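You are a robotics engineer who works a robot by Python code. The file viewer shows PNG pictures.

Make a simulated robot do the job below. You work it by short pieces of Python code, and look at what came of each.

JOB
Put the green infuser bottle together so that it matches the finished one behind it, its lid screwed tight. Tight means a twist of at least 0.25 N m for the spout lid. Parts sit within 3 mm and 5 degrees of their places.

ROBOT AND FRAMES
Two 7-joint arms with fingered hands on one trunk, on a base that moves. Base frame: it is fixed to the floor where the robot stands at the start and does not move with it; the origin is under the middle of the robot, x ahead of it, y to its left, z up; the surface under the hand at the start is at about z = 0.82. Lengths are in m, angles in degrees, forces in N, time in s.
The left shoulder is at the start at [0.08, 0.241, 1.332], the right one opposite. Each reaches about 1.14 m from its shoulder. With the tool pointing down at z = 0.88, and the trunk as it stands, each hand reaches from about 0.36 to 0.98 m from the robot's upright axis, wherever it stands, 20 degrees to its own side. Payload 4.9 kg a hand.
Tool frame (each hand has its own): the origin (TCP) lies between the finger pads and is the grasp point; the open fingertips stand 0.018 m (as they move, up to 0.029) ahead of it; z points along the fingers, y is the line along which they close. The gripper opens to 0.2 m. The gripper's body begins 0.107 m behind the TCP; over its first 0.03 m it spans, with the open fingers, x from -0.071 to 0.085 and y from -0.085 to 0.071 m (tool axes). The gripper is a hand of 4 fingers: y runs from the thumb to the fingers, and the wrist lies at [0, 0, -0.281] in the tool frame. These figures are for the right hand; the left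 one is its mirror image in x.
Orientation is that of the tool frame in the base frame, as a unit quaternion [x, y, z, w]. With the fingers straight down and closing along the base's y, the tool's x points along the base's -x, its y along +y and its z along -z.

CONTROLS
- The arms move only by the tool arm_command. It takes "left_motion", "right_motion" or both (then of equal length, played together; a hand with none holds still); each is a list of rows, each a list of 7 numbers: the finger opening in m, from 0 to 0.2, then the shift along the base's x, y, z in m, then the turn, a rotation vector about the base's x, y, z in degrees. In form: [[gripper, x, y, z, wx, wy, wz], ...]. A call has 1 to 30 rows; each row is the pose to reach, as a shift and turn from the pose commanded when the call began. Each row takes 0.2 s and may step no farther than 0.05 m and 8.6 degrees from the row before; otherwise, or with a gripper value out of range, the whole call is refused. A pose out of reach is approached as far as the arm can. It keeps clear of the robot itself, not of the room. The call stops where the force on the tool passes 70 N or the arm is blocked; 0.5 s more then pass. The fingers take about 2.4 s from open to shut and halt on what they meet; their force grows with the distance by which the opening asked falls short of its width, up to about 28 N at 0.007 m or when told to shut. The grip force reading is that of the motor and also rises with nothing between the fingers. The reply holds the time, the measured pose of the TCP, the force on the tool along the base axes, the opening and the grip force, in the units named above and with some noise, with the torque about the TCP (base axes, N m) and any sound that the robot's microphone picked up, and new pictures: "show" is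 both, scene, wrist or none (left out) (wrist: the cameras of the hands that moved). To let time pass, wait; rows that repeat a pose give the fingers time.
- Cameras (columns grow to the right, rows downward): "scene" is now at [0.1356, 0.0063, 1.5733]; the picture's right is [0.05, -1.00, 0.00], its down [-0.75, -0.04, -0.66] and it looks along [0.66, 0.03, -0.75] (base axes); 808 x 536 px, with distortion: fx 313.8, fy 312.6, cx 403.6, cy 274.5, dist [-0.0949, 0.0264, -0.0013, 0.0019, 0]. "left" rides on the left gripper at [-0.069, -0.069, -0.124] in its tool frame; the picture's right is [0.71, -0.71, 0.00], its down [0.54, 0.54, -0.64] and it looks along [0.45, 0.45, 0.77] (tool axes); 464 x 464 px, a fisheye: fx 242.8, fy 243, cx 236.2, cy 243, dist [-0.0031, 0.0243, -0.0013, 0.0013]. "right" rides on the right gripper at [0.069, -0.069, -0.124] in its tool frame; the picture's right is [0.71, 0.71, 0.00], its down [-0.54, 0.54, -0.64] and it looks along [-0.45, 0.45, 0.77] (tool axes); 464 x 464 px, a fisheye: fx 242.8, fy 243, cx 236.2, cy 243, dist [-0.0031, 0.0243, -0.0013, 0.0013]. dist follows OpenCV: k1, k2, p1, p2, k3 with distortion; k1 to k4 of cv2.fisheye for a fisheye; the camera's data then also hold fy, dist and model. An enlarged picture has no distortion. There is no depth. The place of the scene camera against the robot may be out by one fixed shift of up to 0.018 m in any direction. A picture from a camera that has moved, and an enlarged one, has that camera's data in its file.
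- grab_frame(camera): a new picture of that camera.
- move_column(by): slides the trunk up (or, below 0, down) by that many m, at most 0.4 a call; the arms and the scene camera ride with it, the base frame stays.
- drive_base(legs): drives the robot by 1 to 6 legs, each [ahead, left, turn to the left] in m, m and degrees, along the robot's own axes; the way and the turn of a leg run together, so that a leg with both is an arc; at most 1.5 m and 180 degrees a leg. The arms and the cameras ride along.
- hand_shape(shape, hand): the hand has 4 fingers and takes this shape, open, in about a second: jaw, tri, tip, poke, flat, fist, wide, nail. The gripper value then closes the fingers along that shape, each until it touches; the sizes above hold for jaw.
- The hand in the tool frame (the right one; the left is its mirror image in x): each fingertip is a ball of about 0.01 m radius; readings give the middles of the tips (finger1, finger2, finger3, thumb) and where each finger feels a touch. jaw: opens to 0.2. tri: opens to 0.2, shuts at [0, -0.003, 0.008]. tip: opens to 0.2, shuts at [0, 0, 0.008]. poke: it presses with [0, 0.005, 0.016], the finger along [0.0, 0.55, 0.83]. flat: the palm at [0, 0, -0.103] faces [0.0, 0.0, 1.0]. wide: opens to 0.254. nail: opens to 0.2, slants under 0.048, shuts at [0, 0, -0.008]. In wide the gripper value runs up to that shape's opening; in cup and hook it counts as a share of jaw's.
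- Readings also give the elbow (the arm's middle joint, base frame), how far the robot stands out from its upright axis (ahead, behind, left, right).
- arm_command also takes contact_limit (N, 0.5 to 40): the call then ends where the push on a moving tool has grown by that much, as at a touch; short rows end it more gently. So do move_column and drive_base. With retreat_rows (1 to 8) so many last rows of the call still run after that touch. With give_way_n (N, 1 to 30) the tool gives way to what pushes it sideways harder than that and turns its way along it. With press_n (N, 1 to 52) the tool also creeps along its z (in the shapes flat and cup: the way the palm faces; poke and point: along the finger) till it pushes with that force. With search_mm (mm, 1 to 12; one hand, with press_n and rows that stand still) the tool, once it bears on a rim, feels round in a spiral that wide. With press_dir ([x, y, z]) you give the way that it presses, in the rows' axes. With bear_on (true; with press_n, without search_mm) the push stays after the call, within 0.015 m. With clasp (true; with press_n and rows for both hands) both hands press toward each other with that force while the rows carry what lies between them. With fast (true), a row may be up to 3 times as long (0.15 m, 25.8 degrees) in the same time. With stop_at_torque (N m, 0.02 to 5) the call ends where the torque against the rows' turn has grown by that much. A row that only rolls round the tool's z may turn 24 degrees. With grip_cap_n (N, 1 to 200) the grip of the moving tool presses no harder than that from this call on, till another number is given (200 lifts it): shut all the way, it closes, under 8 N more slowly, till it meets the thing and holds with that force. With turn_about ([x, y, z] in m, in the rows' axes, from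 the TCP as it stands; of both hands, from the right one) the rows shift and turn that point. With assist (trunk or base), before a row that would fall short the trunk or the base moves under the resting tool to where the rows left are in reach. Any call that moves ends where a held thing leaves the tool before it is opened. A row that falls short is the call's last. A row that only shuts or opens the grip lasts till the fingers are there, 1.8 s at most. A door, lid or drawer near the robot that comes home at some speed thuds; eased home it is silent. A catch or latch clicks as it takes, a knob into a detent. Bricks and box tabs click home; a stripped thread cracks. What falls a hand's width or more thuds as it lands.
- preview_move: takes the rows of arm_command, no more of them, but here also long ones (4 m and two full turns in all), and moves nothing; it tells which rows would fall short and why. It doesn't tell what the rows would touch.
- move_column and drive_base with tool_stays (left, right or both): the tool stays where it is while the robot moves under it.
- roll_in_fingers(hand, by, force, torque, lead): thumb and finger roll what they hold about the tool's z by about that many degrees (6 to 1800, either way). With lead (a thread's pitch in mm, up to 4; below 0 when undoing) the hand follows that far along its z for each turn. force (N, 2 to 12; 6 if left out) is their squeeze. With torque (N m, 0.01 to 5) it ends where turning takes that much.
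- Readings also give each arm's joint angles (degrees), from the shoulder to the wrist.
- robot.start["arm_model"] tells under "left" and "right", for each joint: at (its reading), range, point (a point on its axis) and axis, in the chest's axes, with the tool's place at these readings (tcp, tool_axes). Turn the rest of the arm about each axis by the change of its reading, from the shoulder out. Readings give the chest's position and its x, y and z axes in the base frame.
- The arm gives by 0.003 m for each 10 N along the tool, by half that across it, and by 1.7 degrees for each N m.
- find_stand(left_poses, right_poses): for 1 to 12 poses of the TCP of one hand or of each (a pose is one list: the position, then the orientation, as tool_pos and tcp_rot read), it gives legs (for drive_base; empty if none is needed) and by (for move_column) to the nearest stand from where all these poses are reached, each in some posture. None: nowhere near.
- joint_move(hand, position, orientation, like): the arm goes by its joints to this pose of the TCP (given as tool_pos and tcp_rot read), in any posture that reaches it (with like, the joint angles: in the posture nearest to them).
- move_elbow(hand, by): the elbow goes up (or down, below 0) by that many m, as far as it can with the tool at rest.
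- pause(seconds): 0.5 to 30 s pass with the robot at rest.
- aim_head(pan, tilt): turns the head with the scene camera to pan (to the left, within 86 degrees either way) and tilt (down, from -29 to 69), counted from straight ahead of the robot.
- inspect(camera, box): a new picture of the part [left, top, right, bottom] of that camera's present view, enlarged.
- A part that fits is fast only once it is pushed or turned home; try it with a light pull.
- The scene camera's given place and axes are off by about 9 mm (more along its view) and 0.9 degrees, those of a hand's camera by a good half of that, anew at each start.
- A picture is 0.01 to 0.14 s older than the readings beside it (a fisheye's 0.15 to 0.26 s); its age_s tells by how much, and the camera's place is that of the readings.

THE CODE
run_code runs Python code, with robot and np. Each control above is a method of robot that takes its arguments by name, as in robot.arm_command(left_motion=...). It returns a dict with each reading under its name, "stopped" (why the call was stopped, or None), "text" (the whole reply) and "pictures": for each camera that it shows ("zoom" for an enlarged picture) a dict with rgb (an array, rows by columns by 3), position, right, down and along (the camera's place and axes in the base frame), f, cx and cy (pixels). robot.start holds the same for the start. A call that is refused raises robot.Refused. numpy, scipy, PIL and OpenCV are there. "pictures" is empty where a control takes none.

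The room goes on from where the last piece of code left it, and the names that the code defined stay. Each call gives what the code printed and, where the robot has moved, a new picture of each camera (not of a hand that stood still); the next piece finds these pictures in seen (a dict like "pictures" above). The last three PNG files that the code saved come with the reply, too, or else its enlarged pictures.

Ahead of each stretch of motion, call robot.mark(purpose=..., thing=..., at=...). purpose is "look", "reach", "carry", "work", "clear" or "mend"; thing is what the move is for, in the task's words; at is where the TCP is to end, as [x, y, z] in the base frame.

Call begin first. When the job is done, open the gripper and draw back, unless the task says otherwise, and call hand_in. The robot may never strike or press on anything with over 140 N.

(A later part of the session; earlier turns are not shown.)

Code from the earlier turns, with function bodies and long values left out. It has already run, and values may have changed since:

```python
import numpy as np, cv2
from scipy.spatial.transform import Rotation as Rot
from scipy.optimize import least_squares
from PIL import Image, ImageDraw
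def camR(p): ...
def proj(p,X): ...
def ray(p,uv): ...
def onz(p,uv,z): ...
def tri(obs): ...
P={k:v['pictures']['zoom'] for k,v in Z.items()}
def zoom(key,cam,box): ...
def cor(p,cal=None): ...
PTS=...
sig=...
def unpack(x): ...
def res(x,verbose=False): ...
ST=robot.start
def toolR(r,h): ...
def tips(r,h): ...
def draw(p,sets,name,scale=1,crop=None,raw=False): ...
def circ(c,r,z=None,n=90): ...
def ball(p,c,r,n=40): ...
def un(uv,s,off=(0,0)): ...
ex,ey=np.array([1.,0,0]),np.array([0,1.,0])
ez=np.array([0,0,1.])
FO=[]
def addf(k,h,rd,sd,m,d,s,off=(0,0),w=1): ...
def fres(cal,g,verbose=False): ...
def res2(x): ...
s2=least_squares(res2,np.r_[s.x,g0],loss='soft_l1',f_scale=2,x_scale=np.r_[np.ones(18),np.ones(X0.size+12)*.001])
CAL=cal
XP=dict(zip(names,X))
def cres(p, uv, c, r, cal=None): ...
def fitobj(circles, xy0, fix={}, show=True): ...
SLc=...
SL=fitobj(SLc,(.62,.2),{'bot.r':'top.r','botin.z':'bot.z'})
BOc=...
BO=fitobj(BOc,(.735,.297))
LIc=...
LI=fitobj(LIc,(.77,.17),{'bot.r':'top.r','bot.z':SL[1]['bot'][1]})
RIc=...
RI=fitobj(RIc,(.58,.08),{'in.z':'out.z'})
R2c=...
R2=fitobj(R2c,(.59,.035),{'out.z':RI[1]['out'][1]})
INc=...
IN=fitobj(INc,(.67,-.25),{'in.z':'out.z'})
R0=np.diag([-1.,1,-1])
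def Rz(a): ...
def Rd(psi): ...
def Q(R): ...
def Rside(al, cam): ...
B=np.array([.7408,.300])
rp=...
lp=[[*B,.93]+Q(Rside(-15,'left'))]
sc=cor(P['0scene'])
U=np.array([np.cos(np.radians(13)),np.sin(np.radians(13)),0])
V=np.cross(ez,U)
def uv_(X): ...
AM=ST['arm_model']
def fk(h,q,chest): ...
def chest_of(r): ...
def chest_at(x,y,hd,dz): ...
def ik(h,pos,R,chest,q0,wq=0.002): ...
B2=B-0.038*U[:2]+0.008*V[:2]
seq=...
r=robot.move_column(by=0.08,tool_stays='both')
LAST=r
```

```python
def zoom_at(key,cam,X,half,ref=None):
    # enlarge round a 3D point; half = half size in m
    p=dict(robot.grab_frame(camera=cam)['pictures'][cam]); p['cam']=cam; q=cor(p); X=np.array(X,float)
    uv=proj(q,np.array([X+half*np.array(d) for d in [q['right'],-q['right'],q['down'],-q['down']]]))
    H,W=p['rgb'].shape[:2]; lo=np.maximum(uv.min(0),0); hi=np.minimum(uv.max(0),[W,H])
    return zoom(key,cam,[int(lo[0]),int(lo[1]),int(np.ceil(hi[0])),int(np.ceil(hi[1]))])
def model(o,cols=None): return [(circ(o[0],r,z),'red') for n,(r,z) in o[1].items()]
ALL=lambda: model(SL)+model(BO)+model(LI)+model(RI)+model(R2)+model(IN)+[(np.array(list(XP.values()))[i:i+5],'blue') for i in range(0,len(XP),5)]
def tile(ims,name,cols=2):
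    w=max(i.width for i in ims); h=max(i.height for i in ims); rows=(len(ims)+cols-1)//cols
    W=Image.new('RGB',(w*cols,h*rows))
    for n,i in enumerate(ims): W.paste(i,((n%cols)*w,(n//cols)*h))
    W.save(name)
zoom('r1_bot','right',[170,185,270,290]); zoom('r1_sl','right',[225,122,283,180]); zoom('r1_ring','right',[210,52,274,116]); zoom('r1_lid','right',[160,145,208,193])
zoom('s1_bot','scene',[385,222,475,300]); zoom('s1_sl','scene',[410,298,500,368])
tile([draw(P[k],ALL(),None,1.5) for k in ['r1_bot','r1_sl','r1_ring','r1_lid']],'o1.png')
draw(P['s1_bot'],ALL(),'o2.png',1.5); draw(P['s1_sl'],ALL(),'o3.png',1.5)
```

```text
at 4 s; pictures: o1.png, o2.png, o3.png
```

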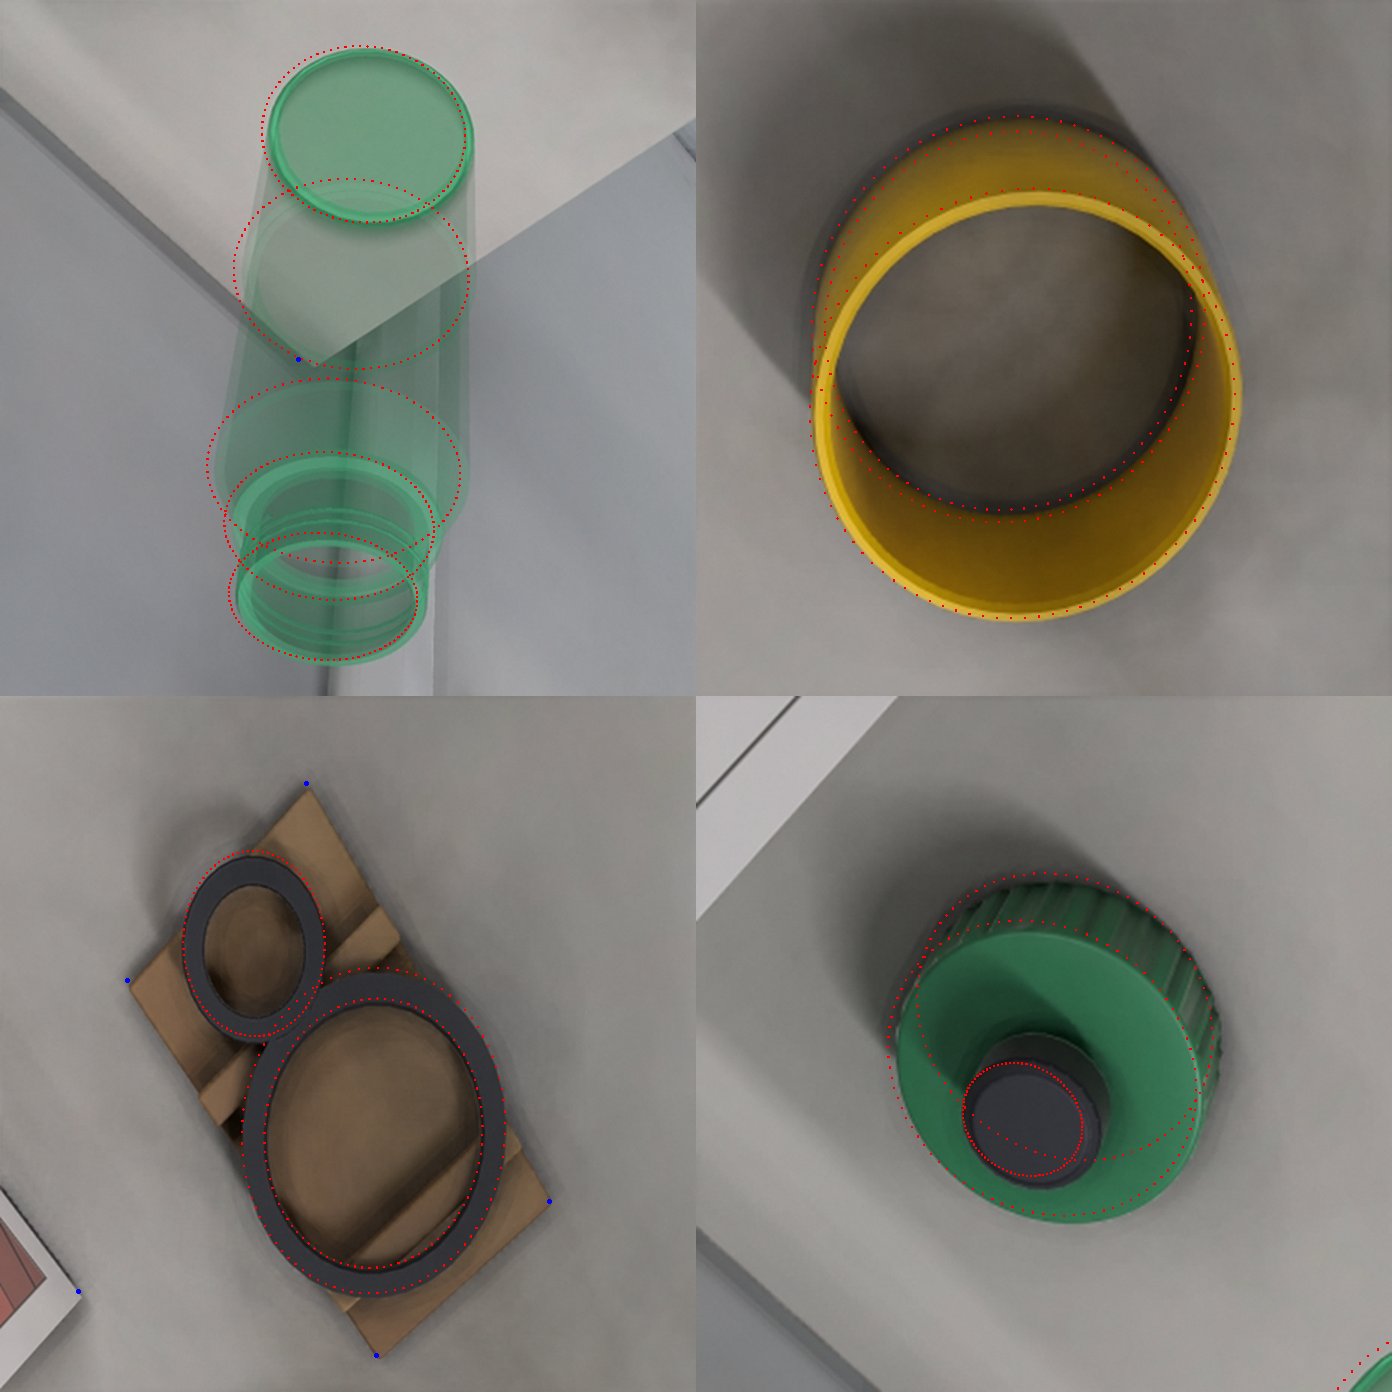

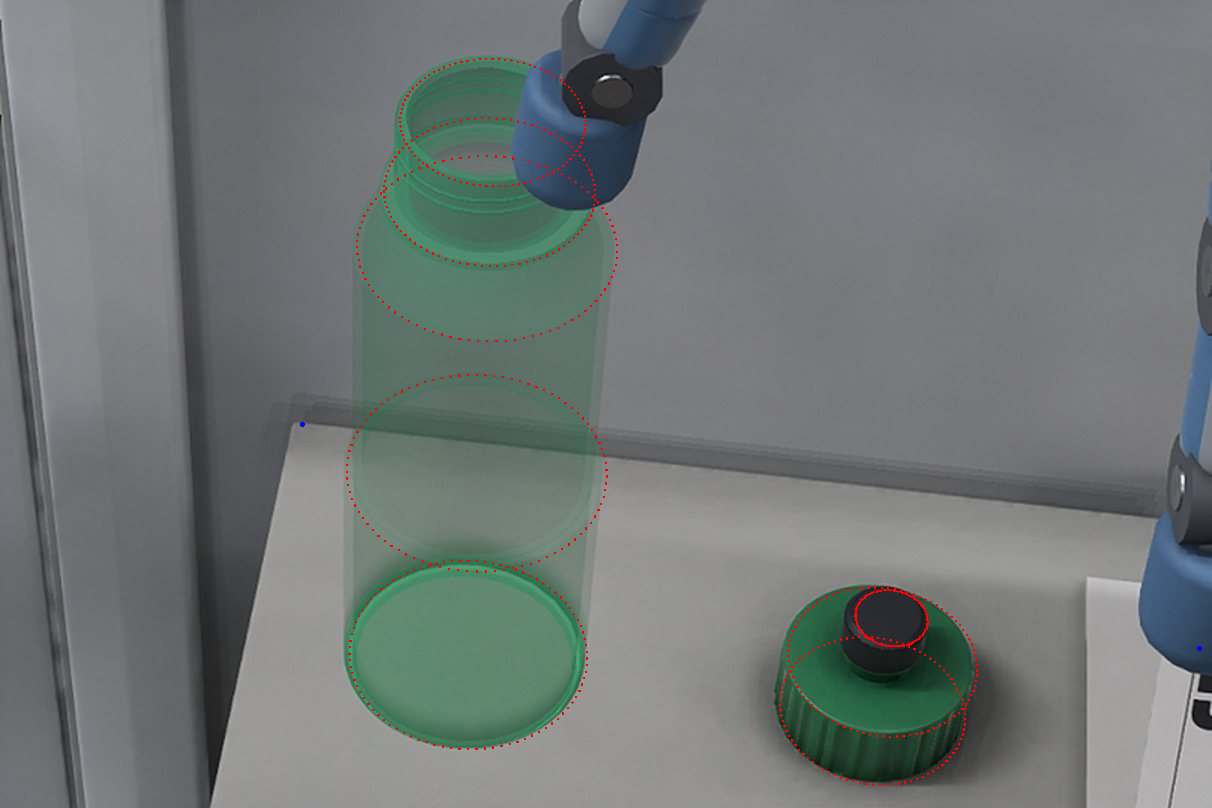

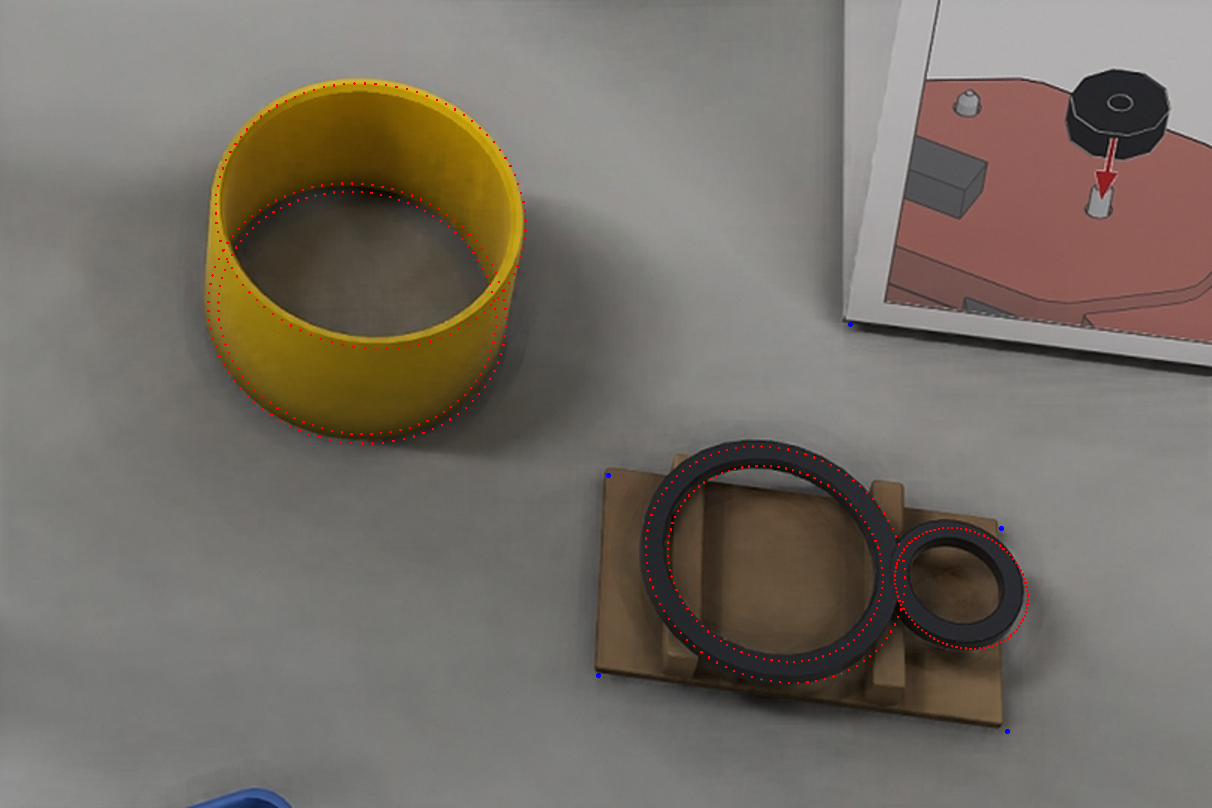

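```python
def U_(l,s=1.5,off=(0,0)): return [un((a-off[0],b-off[1]),s) for a,b in l]
def addp(n,k,uv,s=1.5,off=(0,0)): PTS[n].append((k,U_([uv],s,off)[0]))
def addc(D,n,k,l,s=1.5,off=(0,0)): D[n][2].append((k,U_(l,s,off)))
T1,T2,T3=(696,0),(0,696),(696,696)
addp('tBL','r1_bot',(314,366)); addp('tBL','s1_bot',(294,423))
for n,uv in dict(rC=(308,788),rD=(128,987),rA=(379,1357),rB=(550,1205),bBL=(82,1297)).items(): addp(n,'r1_ring',uv,off=T2)
for n,uv in dict(rA=(606,468),rB=(596,670),rC=(1002,724),rD=(997,519),bBL=(846,319)).items(): addp(n,'s1_sl',uv)
addc(BOc,'base','r1_bot',[(267,135),(475,137)]); addc(BOc,'top','r1_bot',[(330,539),(236,600),(428,606),(332,665)]); addc(BOc,'collar','r1_bot',[(335,455),(229,525),(441,532)])
addc(BOc,'shoulder','r1_bot',[(340,379),(214,468),(469,478)])
addc(BOc,'top','s1_bot',[(488,55),(396,118),(488,183)]); addc(BOc,'base','s1_bot',[(345,655),(586,658)])
addc(SLc,'top','r1_sl',[(1035,190),(814,412),(1243,400),(1015,622)],off=T1); addc(SLc,'bot','r1_sl',[(1030,116)],off=T1)
addc(SLc,'top','s1_sl',[(358,78),(211,200),(525,215),(372,343)]); addc(SLc,'bot','s1_sl',[(365,439)])
addc(RIc,'out','r1_ring',[(243,1140),(505,1125),(372,1298),(378,971)],off=T2); addc(RIc,'in','r1_ring',[(265,1140),(484,1130),(372,1273),(378,1004)],off=T2); addc(R2c,'out','r1_ring',[(183,950),(325,945),(253,856)],off=T2)
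addc(RIc,'out','s1_sl',[(757,439),(642,545),(790,676)]); addc(R2c,'out','s1_sl',[(950,519),(1024,590)])
addc(LIc,'top','r1_lid',[(897,1055),(1202,1100),(1075,1223),(1025,931)],off=T3); addc(LIc,'bot','r1_lid',[(1055,882)],off=T3)
addc(LIc,'top','s1_bot',[(783,660),(975,668),(880,735),(875,585)]); addc(LIc,'bot','s1_bot',[(876,784)])
OBJ={'SL':SLc,'BO':BOc,'LI':LIc,'RI':RIc,'R2':R2c,'IN':INc}
TIES=[('SL.bot.r','SL.top.r'),('SL.botin.z','SL.bot.z'),('LI.bot.r','LI.top.r'),('LI.bot.z','SL.bot.z'),('RI.in.z','RI.out.z'),('R2.out.z','RI.out.z'),('IN.in.z','IN.out.z')]
def stat(p): return (p['cam'],)+tuple(np.round(p['position'],3))
STN={}
def cor(p,cal=None,stn=None):
    e=(CAL if cal is None else cal)[p['cam']]+(STN if stn is None else stn).get(stat(p),0); R=camR(p)
    q=dict(p); q['position']=p['position']+R.T@e[:3]
    R2_=Rot.from_rotvec(e[3:]).as_matrix()@R
    q['right'],q['down'],q['along']=R2_; return q
def camray(k,uv): return ray(P[k],uv)@camR(P[k]).T
def BA(verbose=True):
    global CAL,STN,XP,SL,BO,LI,RI,R2,IN,G
    par={}; cur=dict(SL=SL,BO=BO,LI=LI,RI=RI,R2=R2,IN=IN)
    pics=set(k for o in PTS.values() for k,_ in o)|set(k for D in OBJ.values() for c in D.values() for k,_ in c[2])|set(f[0] for f in FO)
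    sts={stat(P[k]):(P[k]['position'],camR(P[k])) for k in pics}; sk={k:stat(P[k]) for k in pics}
    ssig=np.r_[[.0006]*3,[np.radians(.08)]*3]
    for c in CAL: par['c'+c]=CAL[c]/sig[c]
    for s_ in sts: par[s_]=np.zeros(6)
    for n in PTS: par['p'+n]=XP[n]*1000
    for o,D in OBJ.items():
        par[o]=np.array(cur[o][0])*1000
        for n in D:
            v=cur[o][1].get(n,D[n][:2]); par[o+'.'+n+'.r']=np.array([v[0]*1000]); par[o+'.'+n+'.z']=np.array([v[1]*1000])
    par['g']=G*1000
    keys=list(par); idx=np.cumsum([0]+[len(par[k]) for k in keys]); x0=np.concatenate([par[k] for k in keys])
    pr={n:[(k,camray(k,uv)[0]) for k,uv in o] for n,o in PTS.items()}
    cr={(o,n):[(k,camray(k,uv)) for k,uv in c[2]] for o,D in OBJ.items() for n,c in D.items()}
    fr=[camray(f[0],f[6])[0] for f in FO]; TP={h:(np.array(ST[h+'_tool_pos']),toolR(ST,h)) for h in ('left','right')}
    def f(x,rep=None):
        D={k:x[idx[i]:idx[i+1]] for i,k in enumerate(keys)}; r=[D['c'+c] for c in CAL]+[D[s_] for s_ in sts]; C={}
        for s_,(p0,R) in sts.items():
            e=D['c'+s_[0]]*sig[s_[0]]+D[s_]*ssig; C[s_]=(p0+R.T@e[:3],Rot.from_rotvec(e[3:]).as_matrix()@R)
        for n,o in pr.items():
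            for k,d in o:
                p0,R=C[sk[k]]; v=R@(D['p'+n]/1000-p0); e=(v-d*(v@d))/.0006; r.append(e)
                if rep is not None: rep.append((n,k,np.linalg.norm(e)*.6))
        for (o,n),l in cr.items():
            c=D[o]/1000; rr=D[o+'.'+n+'.r'][0]/1000; z=D[o+'.'+n+'.z'][0]/1000
            for k,dc in l:
                p0,R=C[sk[k]]; d=dc@R; Xp=p0+d*((z-p0[2])/d[:,2])[:,None]; v=Xp[:,:2]-c; nn=np.linalg.norm(v,axis=1); u=v/nn[:,None]
                du=d[:,0]*u[:,0]+d[:,1]*u[:,1]; e=(nn-rr)*np.abs(d[:,2])/np.hypot(d[:,2],du)/.0004; r.append(e)
                if rep is not None: rep.append((o+'.'+n,k,np.sqrt(np.mean(e**2))*.4))
        for a,b in TIES: r.append((D[a]-D[b])/.1)
        for g in [['rA','rB','rC','rD'],['gFR','gNL','gFL'],['tBL','tFL'],['bBL','bBR'],['iML','x1','iMR'],['iTL','t1']]:
            z=np.array([D['p'+n][2] for n in g]); r.append((z-z.mean())/0.5)
        r.append((D['ptBL'][2]-D['SL.bot.z'])/1.5)
        g=D['g']/1000
        for (k,h,rd,sd,j,th,uv,w),d in zip(FO,fr):
            rr,zz,ww=g[3*j:3*j+3]+th*g[6+3*j:9+3*j]; p0,R=C[sk[k]]; v=R@(TP[h][0]+TP[h][1]@(rd*rr+sd*ww+ez*zz)-p0); r.append(w*(v-d*(v@d))/.0006)
        r.append(g[6:]/np.array([.0007,.0007,.002]*2))
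        return np.concatenate(r)
    s=least_squares(f,x0,loss='soft_l1',f_scale=1.5,max_nfev=25); D={k:s.x[idx[i]:idx[i+1]] for i,k in enumerate(keys)}
    CAL={c:D['c'+c]*sig[c] for c in CAL}; STN={s_:D[s_]*ssig for s_ in sts}; XP={n:D['p'+n]/1000 for n in PTS}; G=D['g']/1000
    out={o:(D[o]/1000,{n:(D[o+'.'+n+'.r'][0]/1000,D[o+'.'+n+'.z'][0]/1000) for n in OBJ[o]}) for o in OBJ}
    SL,BO,LI,RI,R2,IN=[out[o] for o in ['SL','BO','LI','RI','R2','IN']]
    if verbose:
        rep=[]; f(s.x,rep); print('worst',[(a,b,round(float(c),1)) for a,b,c in sorted(rep,key=lambda t:-t[2])[:12]],'median',np.median([t[2] for t in rep]))
        for c in CAL: print(c,CAL[c][:3]*1000,np.degrees(CAL[c][3:]))
        for s_ in STN: print(s_[0],np.round(STN[s_]/ssig,1))
        for o,v in out.items(): print(o,v[0],{n:(round(float(a),4),round(float(b),4)) for n,(a,b) in v[1].items()})
        print({n:np.round(XP[n],4) for n in ['rA','rC','tBL','tFL','bBL','bTL']})
G=s2.x[-12:]
import time; t=time.time(); BA(); print(time.time()-t)
```

```text
worst [('tBL', 'r_board1', 9.4), ('gFL', 'b', 4.1), ('gFL', 'r_gun', 2.5), ('rC', 'l_ring', 1.4), ('gNL', 'r_gun', 1.4), ('gNL', 'f', 1.3), ('t1', 'r_board1', 1.3), ('t1', 's_board', 1.0), ('BO.base', 'd', 0.9), ('tBL', 'r1_bot', 0.9), ('LI.bot', 's1_bot', 0.8), ('tBL', 'd', 0.8)] median 0.3180934974702887
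scene [ 8.2269 -3.6197  3.2298] [ 1.3364  0.1061 -0.2791]
left [-1.431   0.3327  4.7173] [ 0.0604  0.1896 -0.3938]
right [ 4.8654  0.9682 -1.0953] [ 0.1334 -0.0666  0.2336]
scene [ 0.  -0.4  0.7 -0.1  0.3 -0. ]
scene [ 0.1  0.3 -0.6  0.3 -0.3 -0. ]
left [-0.1  0.   0.1  0.   0.1 -0.2]
right [ 0.3  0.  -0.2  0.6 -0.7  0.2]
right [-0.1  0.   0.1 -0.5  0.6 -0.1]
SL [0.6175 0.2004] {'top': (0.0398, 0.8743), 'bot': (0.0398, 0.8251), 'botin': (0.037, 0.8251)}
BO [0.7405 0.2998] {'top': (0.0247, 1.0619), 'collar': (0.0289, 1.0361), 'shoulder': (0.0362, 1.0145), 'ridge': (0.0386, 0.9195), 'base': (0.0387, 0.8291)}
LI [0.7695 0.1731] {'top': (0.0294, 0.8508), 'bot': (0.0294, 0.8251), 'spout': (0.0112, 0.8724)}
RI [0.5759 0.0794] {'out': (0.0319, 0.8452), 'in': (0.0264, 0.8451)}
R2 [0.586  0.0349] {'out': (0.0162, 0.8452)}
IN [ 0.6736 -0.2496] {'out': (0.0243, 0.9556), 'in': (0.0172, 0.9556), 'bot': (0.0197, 0.828)}
{'rA': array([0.594 , 0.1245, 0.8267]), 'rC': array([0.5628, 0.0148, 0.8262]), 'tBL': array([0.8173, 0.3901, 0.8224]), 'tFL': array([0.292 , 0.2701, 0.8223]), 'bBL': array([0.6588, 0.0768, 0.8293]), 'bTL': array([0.8036, 0.1099, 1.09  ])}
4.736844301223755
at 4 s; pictures: none, as the robot has not moved
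```

```python
from scipy.spatial.transform import Slerp
from scipy.interpolate import PchipInterpolator
def pose(h,r=None):
    r=LAST if r is None else r; return np.array(r[h+'_tool_pos']),toolR(r,h)
GRIP={'left':0.2,'right':0.2}
def plan(h,wps,step=0.035,astep=7.5,n=None,ease=True,base=None):
    # wps: list of (pos,R,grip); smooth path from the present pose
    p0,Ra=pose(h) if base is None else base
    Ps=[p0]+[np.array(w[0],float) for w in wps]; Rs=[Ra]+[w[1] for w in wps]; Gs=[GRIP[h]]+[w[2] for w in wps]
    s=[0]
    for i in range(1,len(Ps)): s.append(s[-1]+max(np.linalg.norm(Ps[i]-Ps[i-1])/step,np.degrees(Rot.from_matrix(Rs[i]@Rs[i-1].T).magnitude())/astep,0.3))
    s=np.array(s); fp=PchipInterpolator(s,np.array(Ps)); fr=Slerp(s,Rot.from_matrix(np.array(Rs)))
    N=n or int(np.ceil(s[-1]))+(2 if ease else 0)
    while True:
        w=np.ones(N)
        if ease and N>=4: w[[0,-1]]=.35; w[[1,-2]]=.75
        t=np.cumsum(w)/w.sum()*s[-1]; t[-1]=s[-1]; t=np.minimum(t,s[-1])
        PP=fp(t); RR=fr(t); GG=np.interp(t,s,Gs)
        dp=np.linalg.norm(np.diff(np.vstack([p0,PP]),axis=0),axis=1).max(); al=Rot.concatenate([Rot.from_matrix(Ra),RR]); da=np.degrees((al[1:]*al[:-1].inv()).magnitude()).max()
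        if n or (dp<.049 and da<max(8.5,astep*1.1)): break
        N+=1
    rv=np.degrees((RR*Rot.from_matrix(Ra).inv()).as_rotvec())
    return [[float(np.clip(g,0,.2))]+[float(a) for a in p-p0]+[float(a) for a in v] for g,p,v in zip(GG,PP,rv)]
def yaw(R): return np.degrees(np.arctan2(-R[1,0],-R[0,0]))
def brief(r,hs=('right',)):
    print('t',r['time'],'stopped:',r['stopped'])
    for h in hs:
        p,R=pose(h,r); print(' ',h,'pos',p,'yaw %.1f'%yaw(R),'z-axis',np.round(R[:,2],3),'F',r[h+'_contact_force'],'T',r[h+'_wrist_torque'],'w',r[h+'_gripper_width'],'gf',r[h+'_finger_force'])
        print('   tips',r[h+'_fingertips'],'q',r[h+'_joint angles'],'elbow',r[h+'_elbow'])
    ex_=[l for l in r['text'].split('\n') if not any(l.startswith(k) for k in ('time','left_','right_','trunk','robot x','stands','chest','head'))]
    ex_+=[l for l in r['text'].split('\n') if 'touch' in l and l not in ex_]
    if ex_: print('  ',ex_)
def run(rows_r=None,rows_l=None,quiet=False,**kw):
    global LAST
    a={}
    if rows_r is not None: a['right_motion']=rows_r; GRIP['right']=rows_r[-1][0]
    if rows_l is not None: a['left_motion']=rows_l; GRIP['left']=rows_l[-1][0]
    LAST=robot.arm_command(**a,**kw)
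    if not quiet: brief(LAST,[h for h,x in (('right',rows_r),('left',rows_l)) if x is not None])
    return LAST
S=SL[0]
rows=plan('right',[([S[0],S[1]-.012,1.02],Rd(57),.125),([*S,.925],Rd(67),.11)])
print(len(rows),robot.preview_move(right_motion=rows)['text'])
r=run(rows)
```

```text
11 every row is in reach
right fingertips at the last pose, as now bent (base frame): [[0.575, 0.099, 0.917], [0.517, 0.242, 0.918], [0.659, 0.3, 0.918], [0.718, 0.157, 0.918]]
t 7.3 stopped: None
  right pos [0.6173 0.2008 0.9247] yaw 66.8 z-axis [ 0.001 -0.004 -1.   ] F [0.3, -0.8, 0.2] T [0.0, 0.0, 0.04] w 0.1091 gf 0.0
   tips [[0.0641, 0.0005, 0.0074], [-0.0004, 0.0645, 0.008], [-0.0641, 0.0004, 0.008], [-0.0007, -0.0639, 0.0087]] q [33.2, 72.0, -100.4, 101.7, 69.9, -84.0, -66.9] elbow [0.5732, -0.211, 1.2655]
   ["right joints allow a turn about the tool's z of: [260.0, -110.0]"]
at 7 s; pictures: scene, right
```

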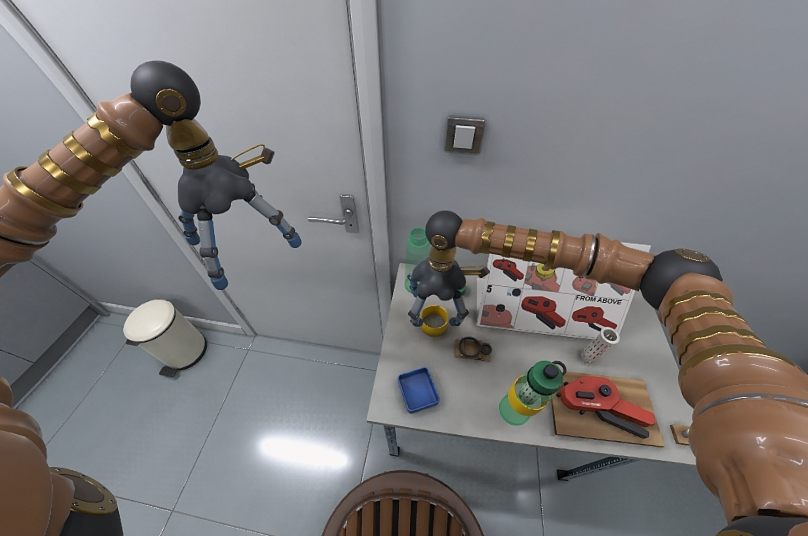

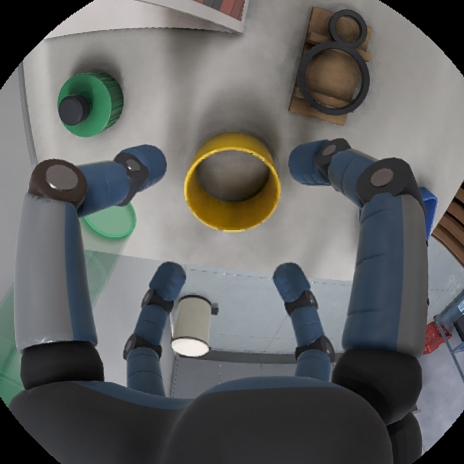

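```python
R_2=LAST
zoom('r2_sl','right',[175,122,291,238]); zoom('r2_ring','right',[285,3,385,127]); zoom('r2_lid','right',[52,65,130,143]); zoom('s2_hand','scene',[400,235,500,340])
tile([draw(P[k],ALL(),None,1.5) for k in ['r2_sl','r2_ring','r2_lid']],'o1.png')
draw(P['s2_hand'],ALL()+[(ball(P['s2_hand'],t,.01),'yellow') for t in tips(LAST,'right')],'o2.png',1.5)
```

```text
at 7 s; pictures: o1.png, o2.png
```

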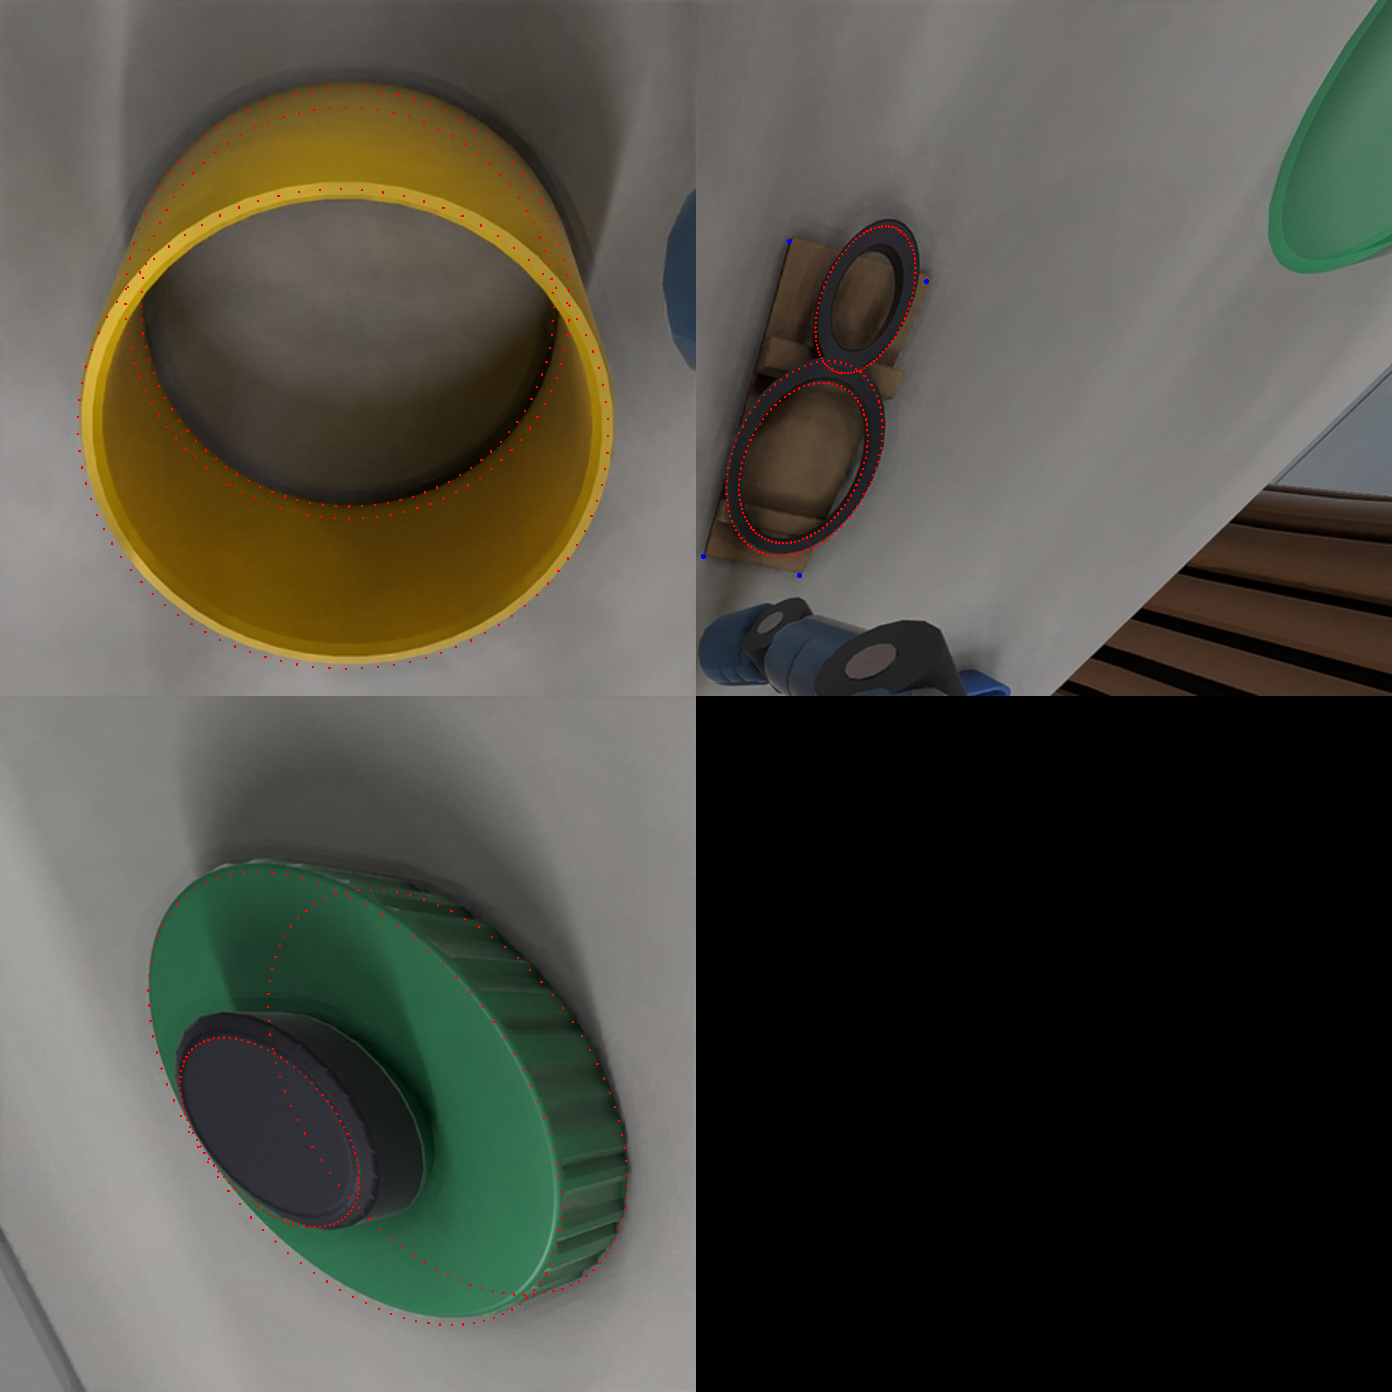

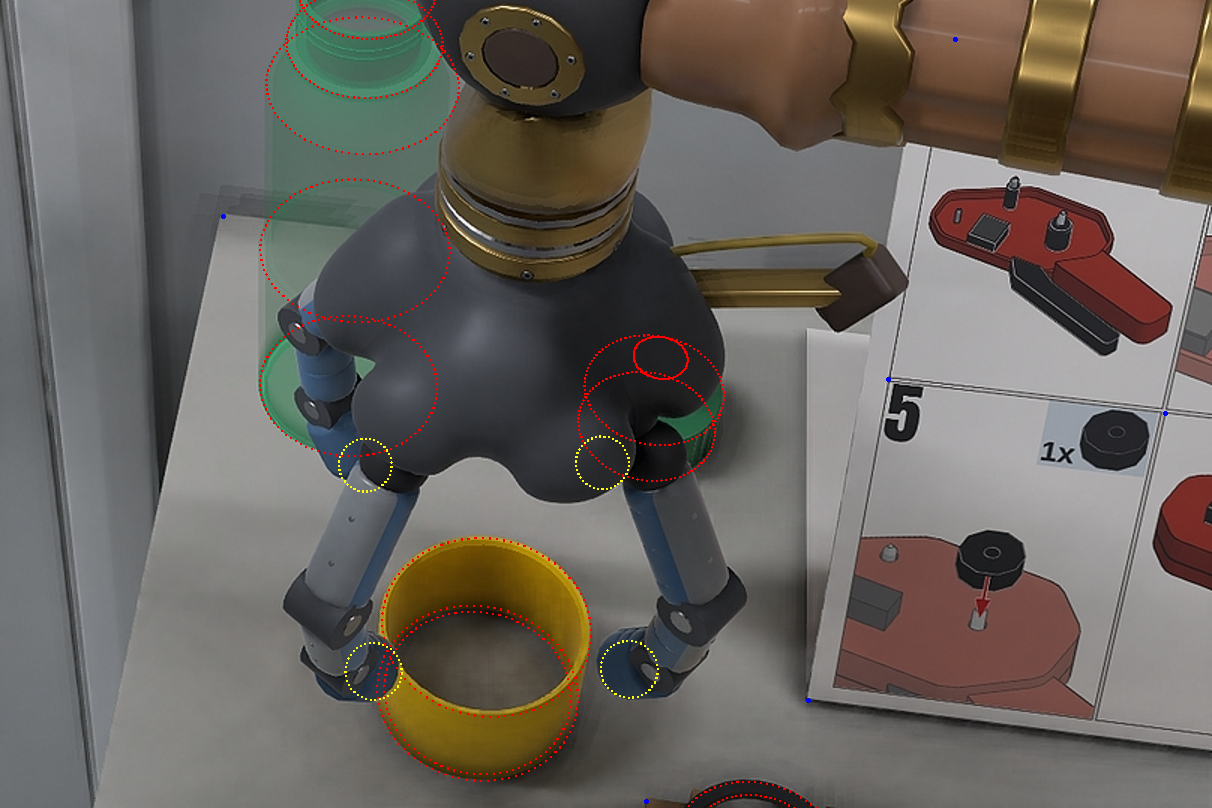

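```python
addc(SLc,'top','r2_sl',[(343,181),(81,415),(613,420),(350,664),(150,258),(540,254)]); addc(SLc,'bot','r2_sl',[(347,81)])
addc(SLc,'top','s2_hand',[(480,537),(381,620),(590,630),(490,715)])
for n,uv in dict(rD=(793,235),rC=(930,273),rA=(705,553),rB=(803,572)).items(): addp(n,'r2_ring',uv,off=T1)
addc(RIc,'out','r2_ring',[(727,485),(780,554),(760,392)],off=T1); addc(R2c,'out','r2_ring',[(889,219),(814,320)],off=T1)
addc(LIc,'top','r2_lid',[(148,985),(255,862),(562,1190),(455,1318)],off=T2); addc(LIc,'bot','r2_lid',[(628,1165),(560,1008)],off=T2)
BA()
def fingerpt(p,uv,r,h,rd,sd,w=.0115):
    q=cor(p); pos,R=pose(h,r); o=R.T@(q['position']-pos); d=R.T@ray(q,uv)[0]; t=(w-o@sd)/(d@sd); X=o+t*d; return round(X@rd,4),round(X[2],4)
p=dict(seen['right']); p['cam']='right'
print('mid',fingerpt(p,(59,179),LAST,'right',-ey,ex),fingerpt(p,(381,177),LAST,'right',ex,-ey),'distal',fingerpt(p,(134,166),LAST,'right',-ey,ex),fingerpt(p,(331,150),LAST,'right',ex,-ey))
# palm half widths across the line of sight
q=cor(P['s2_hand']); pos,R=pose('right')
for uv in [(316,290),(725,360),(908,285),(284,600),(746,595),(440,170),(650,130)]:
    d=ray(q,U_([uv]))[0]; n=np.cross(ez,d); n/=np.linalg.norm(n); print(uv,round(float((q['position']-pos)@n),4))
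S=SL[0]
r=run(plan('right',[([*S,.870],Rd(67),.10)],step=.02))
r=run([[0.0,0,0,0,0,0,0]],grip_cap_n=15)
print(r['text'])
```

```text
worst [('tBL', 'r_board1', 9.4), ('gFL', 'b', 4.1), ('gFL', 'r_gun', 2.4), ('gNL', 'r_gun', 1.4), ('rC', 'l_ring', 1.4), ('gNL', 'f', 1.3), ('t1', 'r_board1', 1.3), ('t1', 's_board', 1.1), ('BO.base', 'd', 0.9), ('LI.bot', 's1_bot', 0.9), ('tBL', 'd', 0.8), ('tBL', 'r1_bot', 0.8)] median 0.320561459268784
scene [ 8.2364 -3.5779  3.3156] [ 1.3451  0.0919 -0.2716]
left [-1.3875  0.361   4.7525] [ 0.0415  0.198  -0.3907]
right [ 4.7508  1.2961 -0.7632] [ 0.1242 -0.0208  0.206 ]
scene [-0.  -0.5  0.7 -0.3  0.4 -0.1]
scene [ 0.1  0.3 -0.6  0.2 -0.2  0. ]
left [-0.1  0.   0.1  0.   0.1 -0.2]
right [ 0.4 -0.4 -0.6  0.6 -1.1  0.5]
right [-0.2  0.7  0.6  0.3  0.7 -0.7]
right [-0.  -0.2 -0.  -0.9  0.3  0.3]
scene [ 0.1  0.1 -0.1  0.2 -0.2 -0. ]
SL [0.6175 0.2002] {'top': (0.0398, 0.8743), 'bot': (0.0398, 0.825), 'botin': (0.037, 0.8251)}
BO [0.7406 0.2998] {'top': (0.0247, 1.0618), 'collar': (0.0289, 1.036), 'shoulder': (0.0362, 1.0144), 'ridge': (0.0386, 0.9194), 'base': (0.0387, 0.8289)}
LI [0.7697 0.173 ] {'top': (0.0294, 0.8505), 'bot': (0.0294, 0.825), 'spout': (0.0112, 0.8722)}
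RI [0.5761 0.0793] {'out': (0.032, 0.8449), 'in': (0.0264, 0.8449)}
R2 [0.5863 0.0349] {'out': (0.0163, 0.8449)}
IN [ 0.6737 -0.2496] {'out': (0.0243, 0.9556), 'in': (0.0172, 0.9556), 'bot': (0.0198, 0.8281)}
{'rA': array([0.5941, 0.1243, 0.8268]), 'rC': array([0.5629, 0.0146, 0.8263]), 'tBL': array([0.8174, 0.39  , 0.8222]), 'tFL': array([0.2921, 0.2701, 0.8221]), 'bBL': array([0.6589, 0.0767, 0.8292]), 'bTL': array([0.8038, 0.1099, 1.0899])}
mid (np.float64(0.0887), np.float64(-0.0639)) (np.float64(0.0846), np.float64(-0.0578)) distal (np.float64(0.0715), np.float64(-0.0287)) (np.float64(0.0783), np.float64(-0.0197))
(316, 290) 0.0676
(725, 360) -0.0645
(908, 285) -0.1103
(284, 600) 0.0764
(746, 595) -0.0907
(440, 170) 0.0313
(650, 130) -0.0284
t 8.6 stopped: None
  right pos [0.6174 0.1986 0.873 ] yaw 67.3 z-axis [ 0.004  0.005 -1.   ] F [0.2, 0.0, -1.1] T [0.01, 0.0, 0.02] w 0.0993 gf 0.1
   tips [[0.0587, 0.0003, 0.0085], [-0.0001, 0.0581, 0.0076], [-0.0586, -0.0002, 0.0081], [0.0002, -0.0586, 0.0082]] q [33.6, 68.6, -103.9, 98.6, 66.1, -80.0, -68.8] elbow [0.5664, -0.2086, 1.2426]
   ["right joints allow a turn about the tool's z of: [280.0, -110.0]"]
t 10.1 stopped: None
  right pos [0.6175 0.1986 0.8732] yaw 67.4 z-axis [ 0.004  0.005 -1.   ] F [-0.3, -0.5, 0.1] T [0.0, -0.01, 0.01] w 0.075 gf 14.9
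   tips [[0.0465, -0.0003, 0.0075], [-0.0004, 0.0495, 0.0077], [-0.0494, 0.0005, 0.0082], [-0.0002, -0.0448, 0.0081]] q [33.6, 68.7, -103.9, 98.7, 66.1, -80.0, -68.8] elbow [0.5664, -0.2086, 1.2426]
   ["right joints allow a turn about the tool's z of: [280.0, -110.0]", 'right_touch: [[0.0379, 0.0005, 0.0083], [-0.0011, 0.0417, 0.0075], [-0.0422, -0.0013, 0.0081], [0.0013, -0.0378, 0.0077]]']
time: 10.1
left_tool_pos: [0.4356, 0.58, 1.2147]
left_tcp_rot: [-0.163, 0.987, -0.001, -0.001]
left_contact_force: [0.5, -0.1, -0.1]
left_mean force: [-0.17, -0.08, -0.07]
left_wrist_torque: [0.03, 0.01, 0.0]
left_gripper_width: 0.2
left_finger_force: 0.1
left_shape: jaw
left_fingertips: [[-0.11, 0.0008, 0.0092], [-0.0005, 0.1093, 0.0078], [0.1096, 0.0002, 0.0079], [0.0006, -0.1098, 0.0083]]
left_joint angles: [65.1, 79.8, -70.8, 118.3, 89.7, -111.5, 141.4]
left_elbow: [0.0876, 0.7484, 1.3478]
right_tool_pos: [0.6175, 0.1986, 0.8732]
right_tcp_rot: [-0.555, 0.832, 0.001, 0.003]
right_contact_force: [-0.3, -0.5, 0.1]
right_mean force: [-0.06, -0.09, 0.3]
right_wrist_torque: [0.0, -0.01, 0.01]
right_gripper_width: 0.075
right_finger_force: 14.9
right_shape: jaw
right_fingertips: [[0.0465, -0.0003, 0.0075], [-0.0004, 0.0495, 0.0077], [-0.0494, 0.0005, 0.0082], [-0.0002, -0.0448, 0.0081]]
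right_touch: [[0.0379, 0.0005, 0.0083], [-0.0011, 0.0417, 0.0075], [-0.0422, -0.0013, 0.0081], [0.0013, -0.0378, 0.0077]]
right_joint angles: [33.6, 68.7, -103.9, 98.7, 66.1, -80.0, -68.8]
right_elbow: [0.5664, -0.2086, 1.2426]
right joints allow a turn about the tool's z of: [280.0, -110.0]
trunk travel left (down, up): [-0.43, 0.41]
robot x, y, heading: [-0.002, 0.058, 19.0]
stands out: [0.708, 0.3, 0.717, 0.507]
chest position: [0.0052, 0.0635, 1.4131]
chest axes: [[0.9465, 0.3227, -0.0046], [-0.3227, 0.9465, -0.0011], [0.004, 0.0025, 1.0]]
head pan, tilt: [2.9, 48.8]
at 10 s; pictures: scene, right
```

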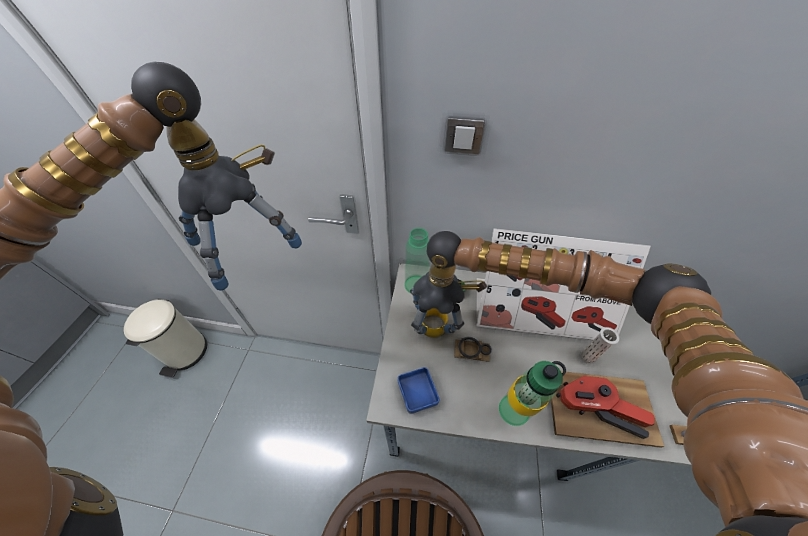

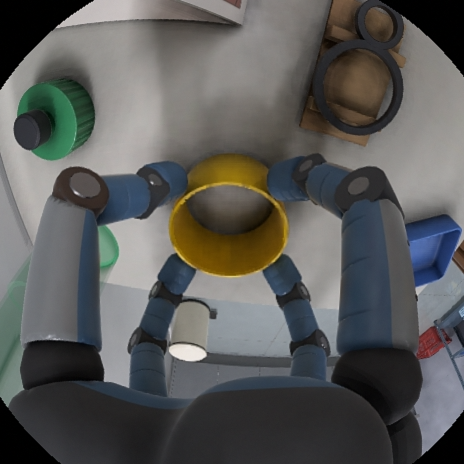

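```python
pos,R=pose('right'); sl_t=R.T@(np.r_[SL[0],.8743]-pos); print('sleeve top in tool',sl_t)
Rg=R.copy()
B=BO[0]
Rt=Rz(58-yaw(Rg))@Rg
tgt=np.r_[B,1.062+.052+.014]-Rt@sl_t
robot.mark(purpose='carry',thing='yellow sleeve',at=[float(tgt[0]),float(tgt[1]),0.968])
rows=plan('right',[([pos[0]+.002,pos[1]+.002,1.03],Rz(-3)@Rg,0),([pos[0]+.035,pos[1]+.028,1.125],Rz(-6)@Rg,0),([tgt[0]-.03,tgt[1]-.024,1.14],Rt,0),(tgt,Rt,0)],step=.035)
print(len(rows),robot.preview_move(right_motion=rows)['text'],tgt)
r=run(rows+[rows[-1]])
def held(c_t,r_,h='right',n=90,axis=ez):
    pos,R=pose(h); a=np.linspace(0,2*np.pi,n,endpoint=False)
    return (np.array(c_t)+np.stack([r_*np.cos(a),r_*np.sin(a),0*a],1))@R.T+pos
zoom('r3','right',[160,135,300,290]); zoom_at('s3','scene',np.r_[B,1.08],.075)
M=model(BO)+[(held(sl_t,.0398),'blue'),(held(sl_t+[0,0,.0493],.0398),'blue'),(held(sl_t+[0,0,.0493],.037),'blue')]
draw(P['r3'],M,'o1.png',2); draw(P['s3'],M,'o2.png',1.5)
```

```text
sleeve top in tool [-0.0015  0.0006 -0.0011]
13 every row is in reach
right fingertips at the last pose, as now bent (base frame): [[0.716, 0.259, 1.117], [0.698, 0.325, 1.117], [0.766, 0.34, 1.117], [0.778, 0.275, 1.117]] [0.7403 0.2981 1.1269]
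t 13.3 stopped: None
  right pos [0.7405 0.2985 1.1275] yaw 58.2 z-axis [ 0.003  0.002 -1.   ] F [-0.5, 0.0, -0.2] T [-0.01, -0.01, -0.01] w 0.075 gf 15.4
   tips [[0.0455, 0.0001, 0.0067], [-0.0008, 0.0499, 0.0075], [-0.0485, -0.0003, 0.0086], [0.0002, -0.0438, 0.0086]] q [18.3, 86.0, -84.7, 76.7, 84.5, -93.8, -71.2] elbow [0.5998, -0.0991, 1.3849]
   ["right joints allow a turn about the tool's z of: [250.0, -100.0]", 'right_touch: [[0.038, 0.0009, 0.0064], [-0.0013, 0.042, 0.0076], [-0.0426, 0.0002, 0.0081], [0.0008, -0.0374, 0.008]]']
at 13 s; pictures: scene, right, o1.png, o2.png
```

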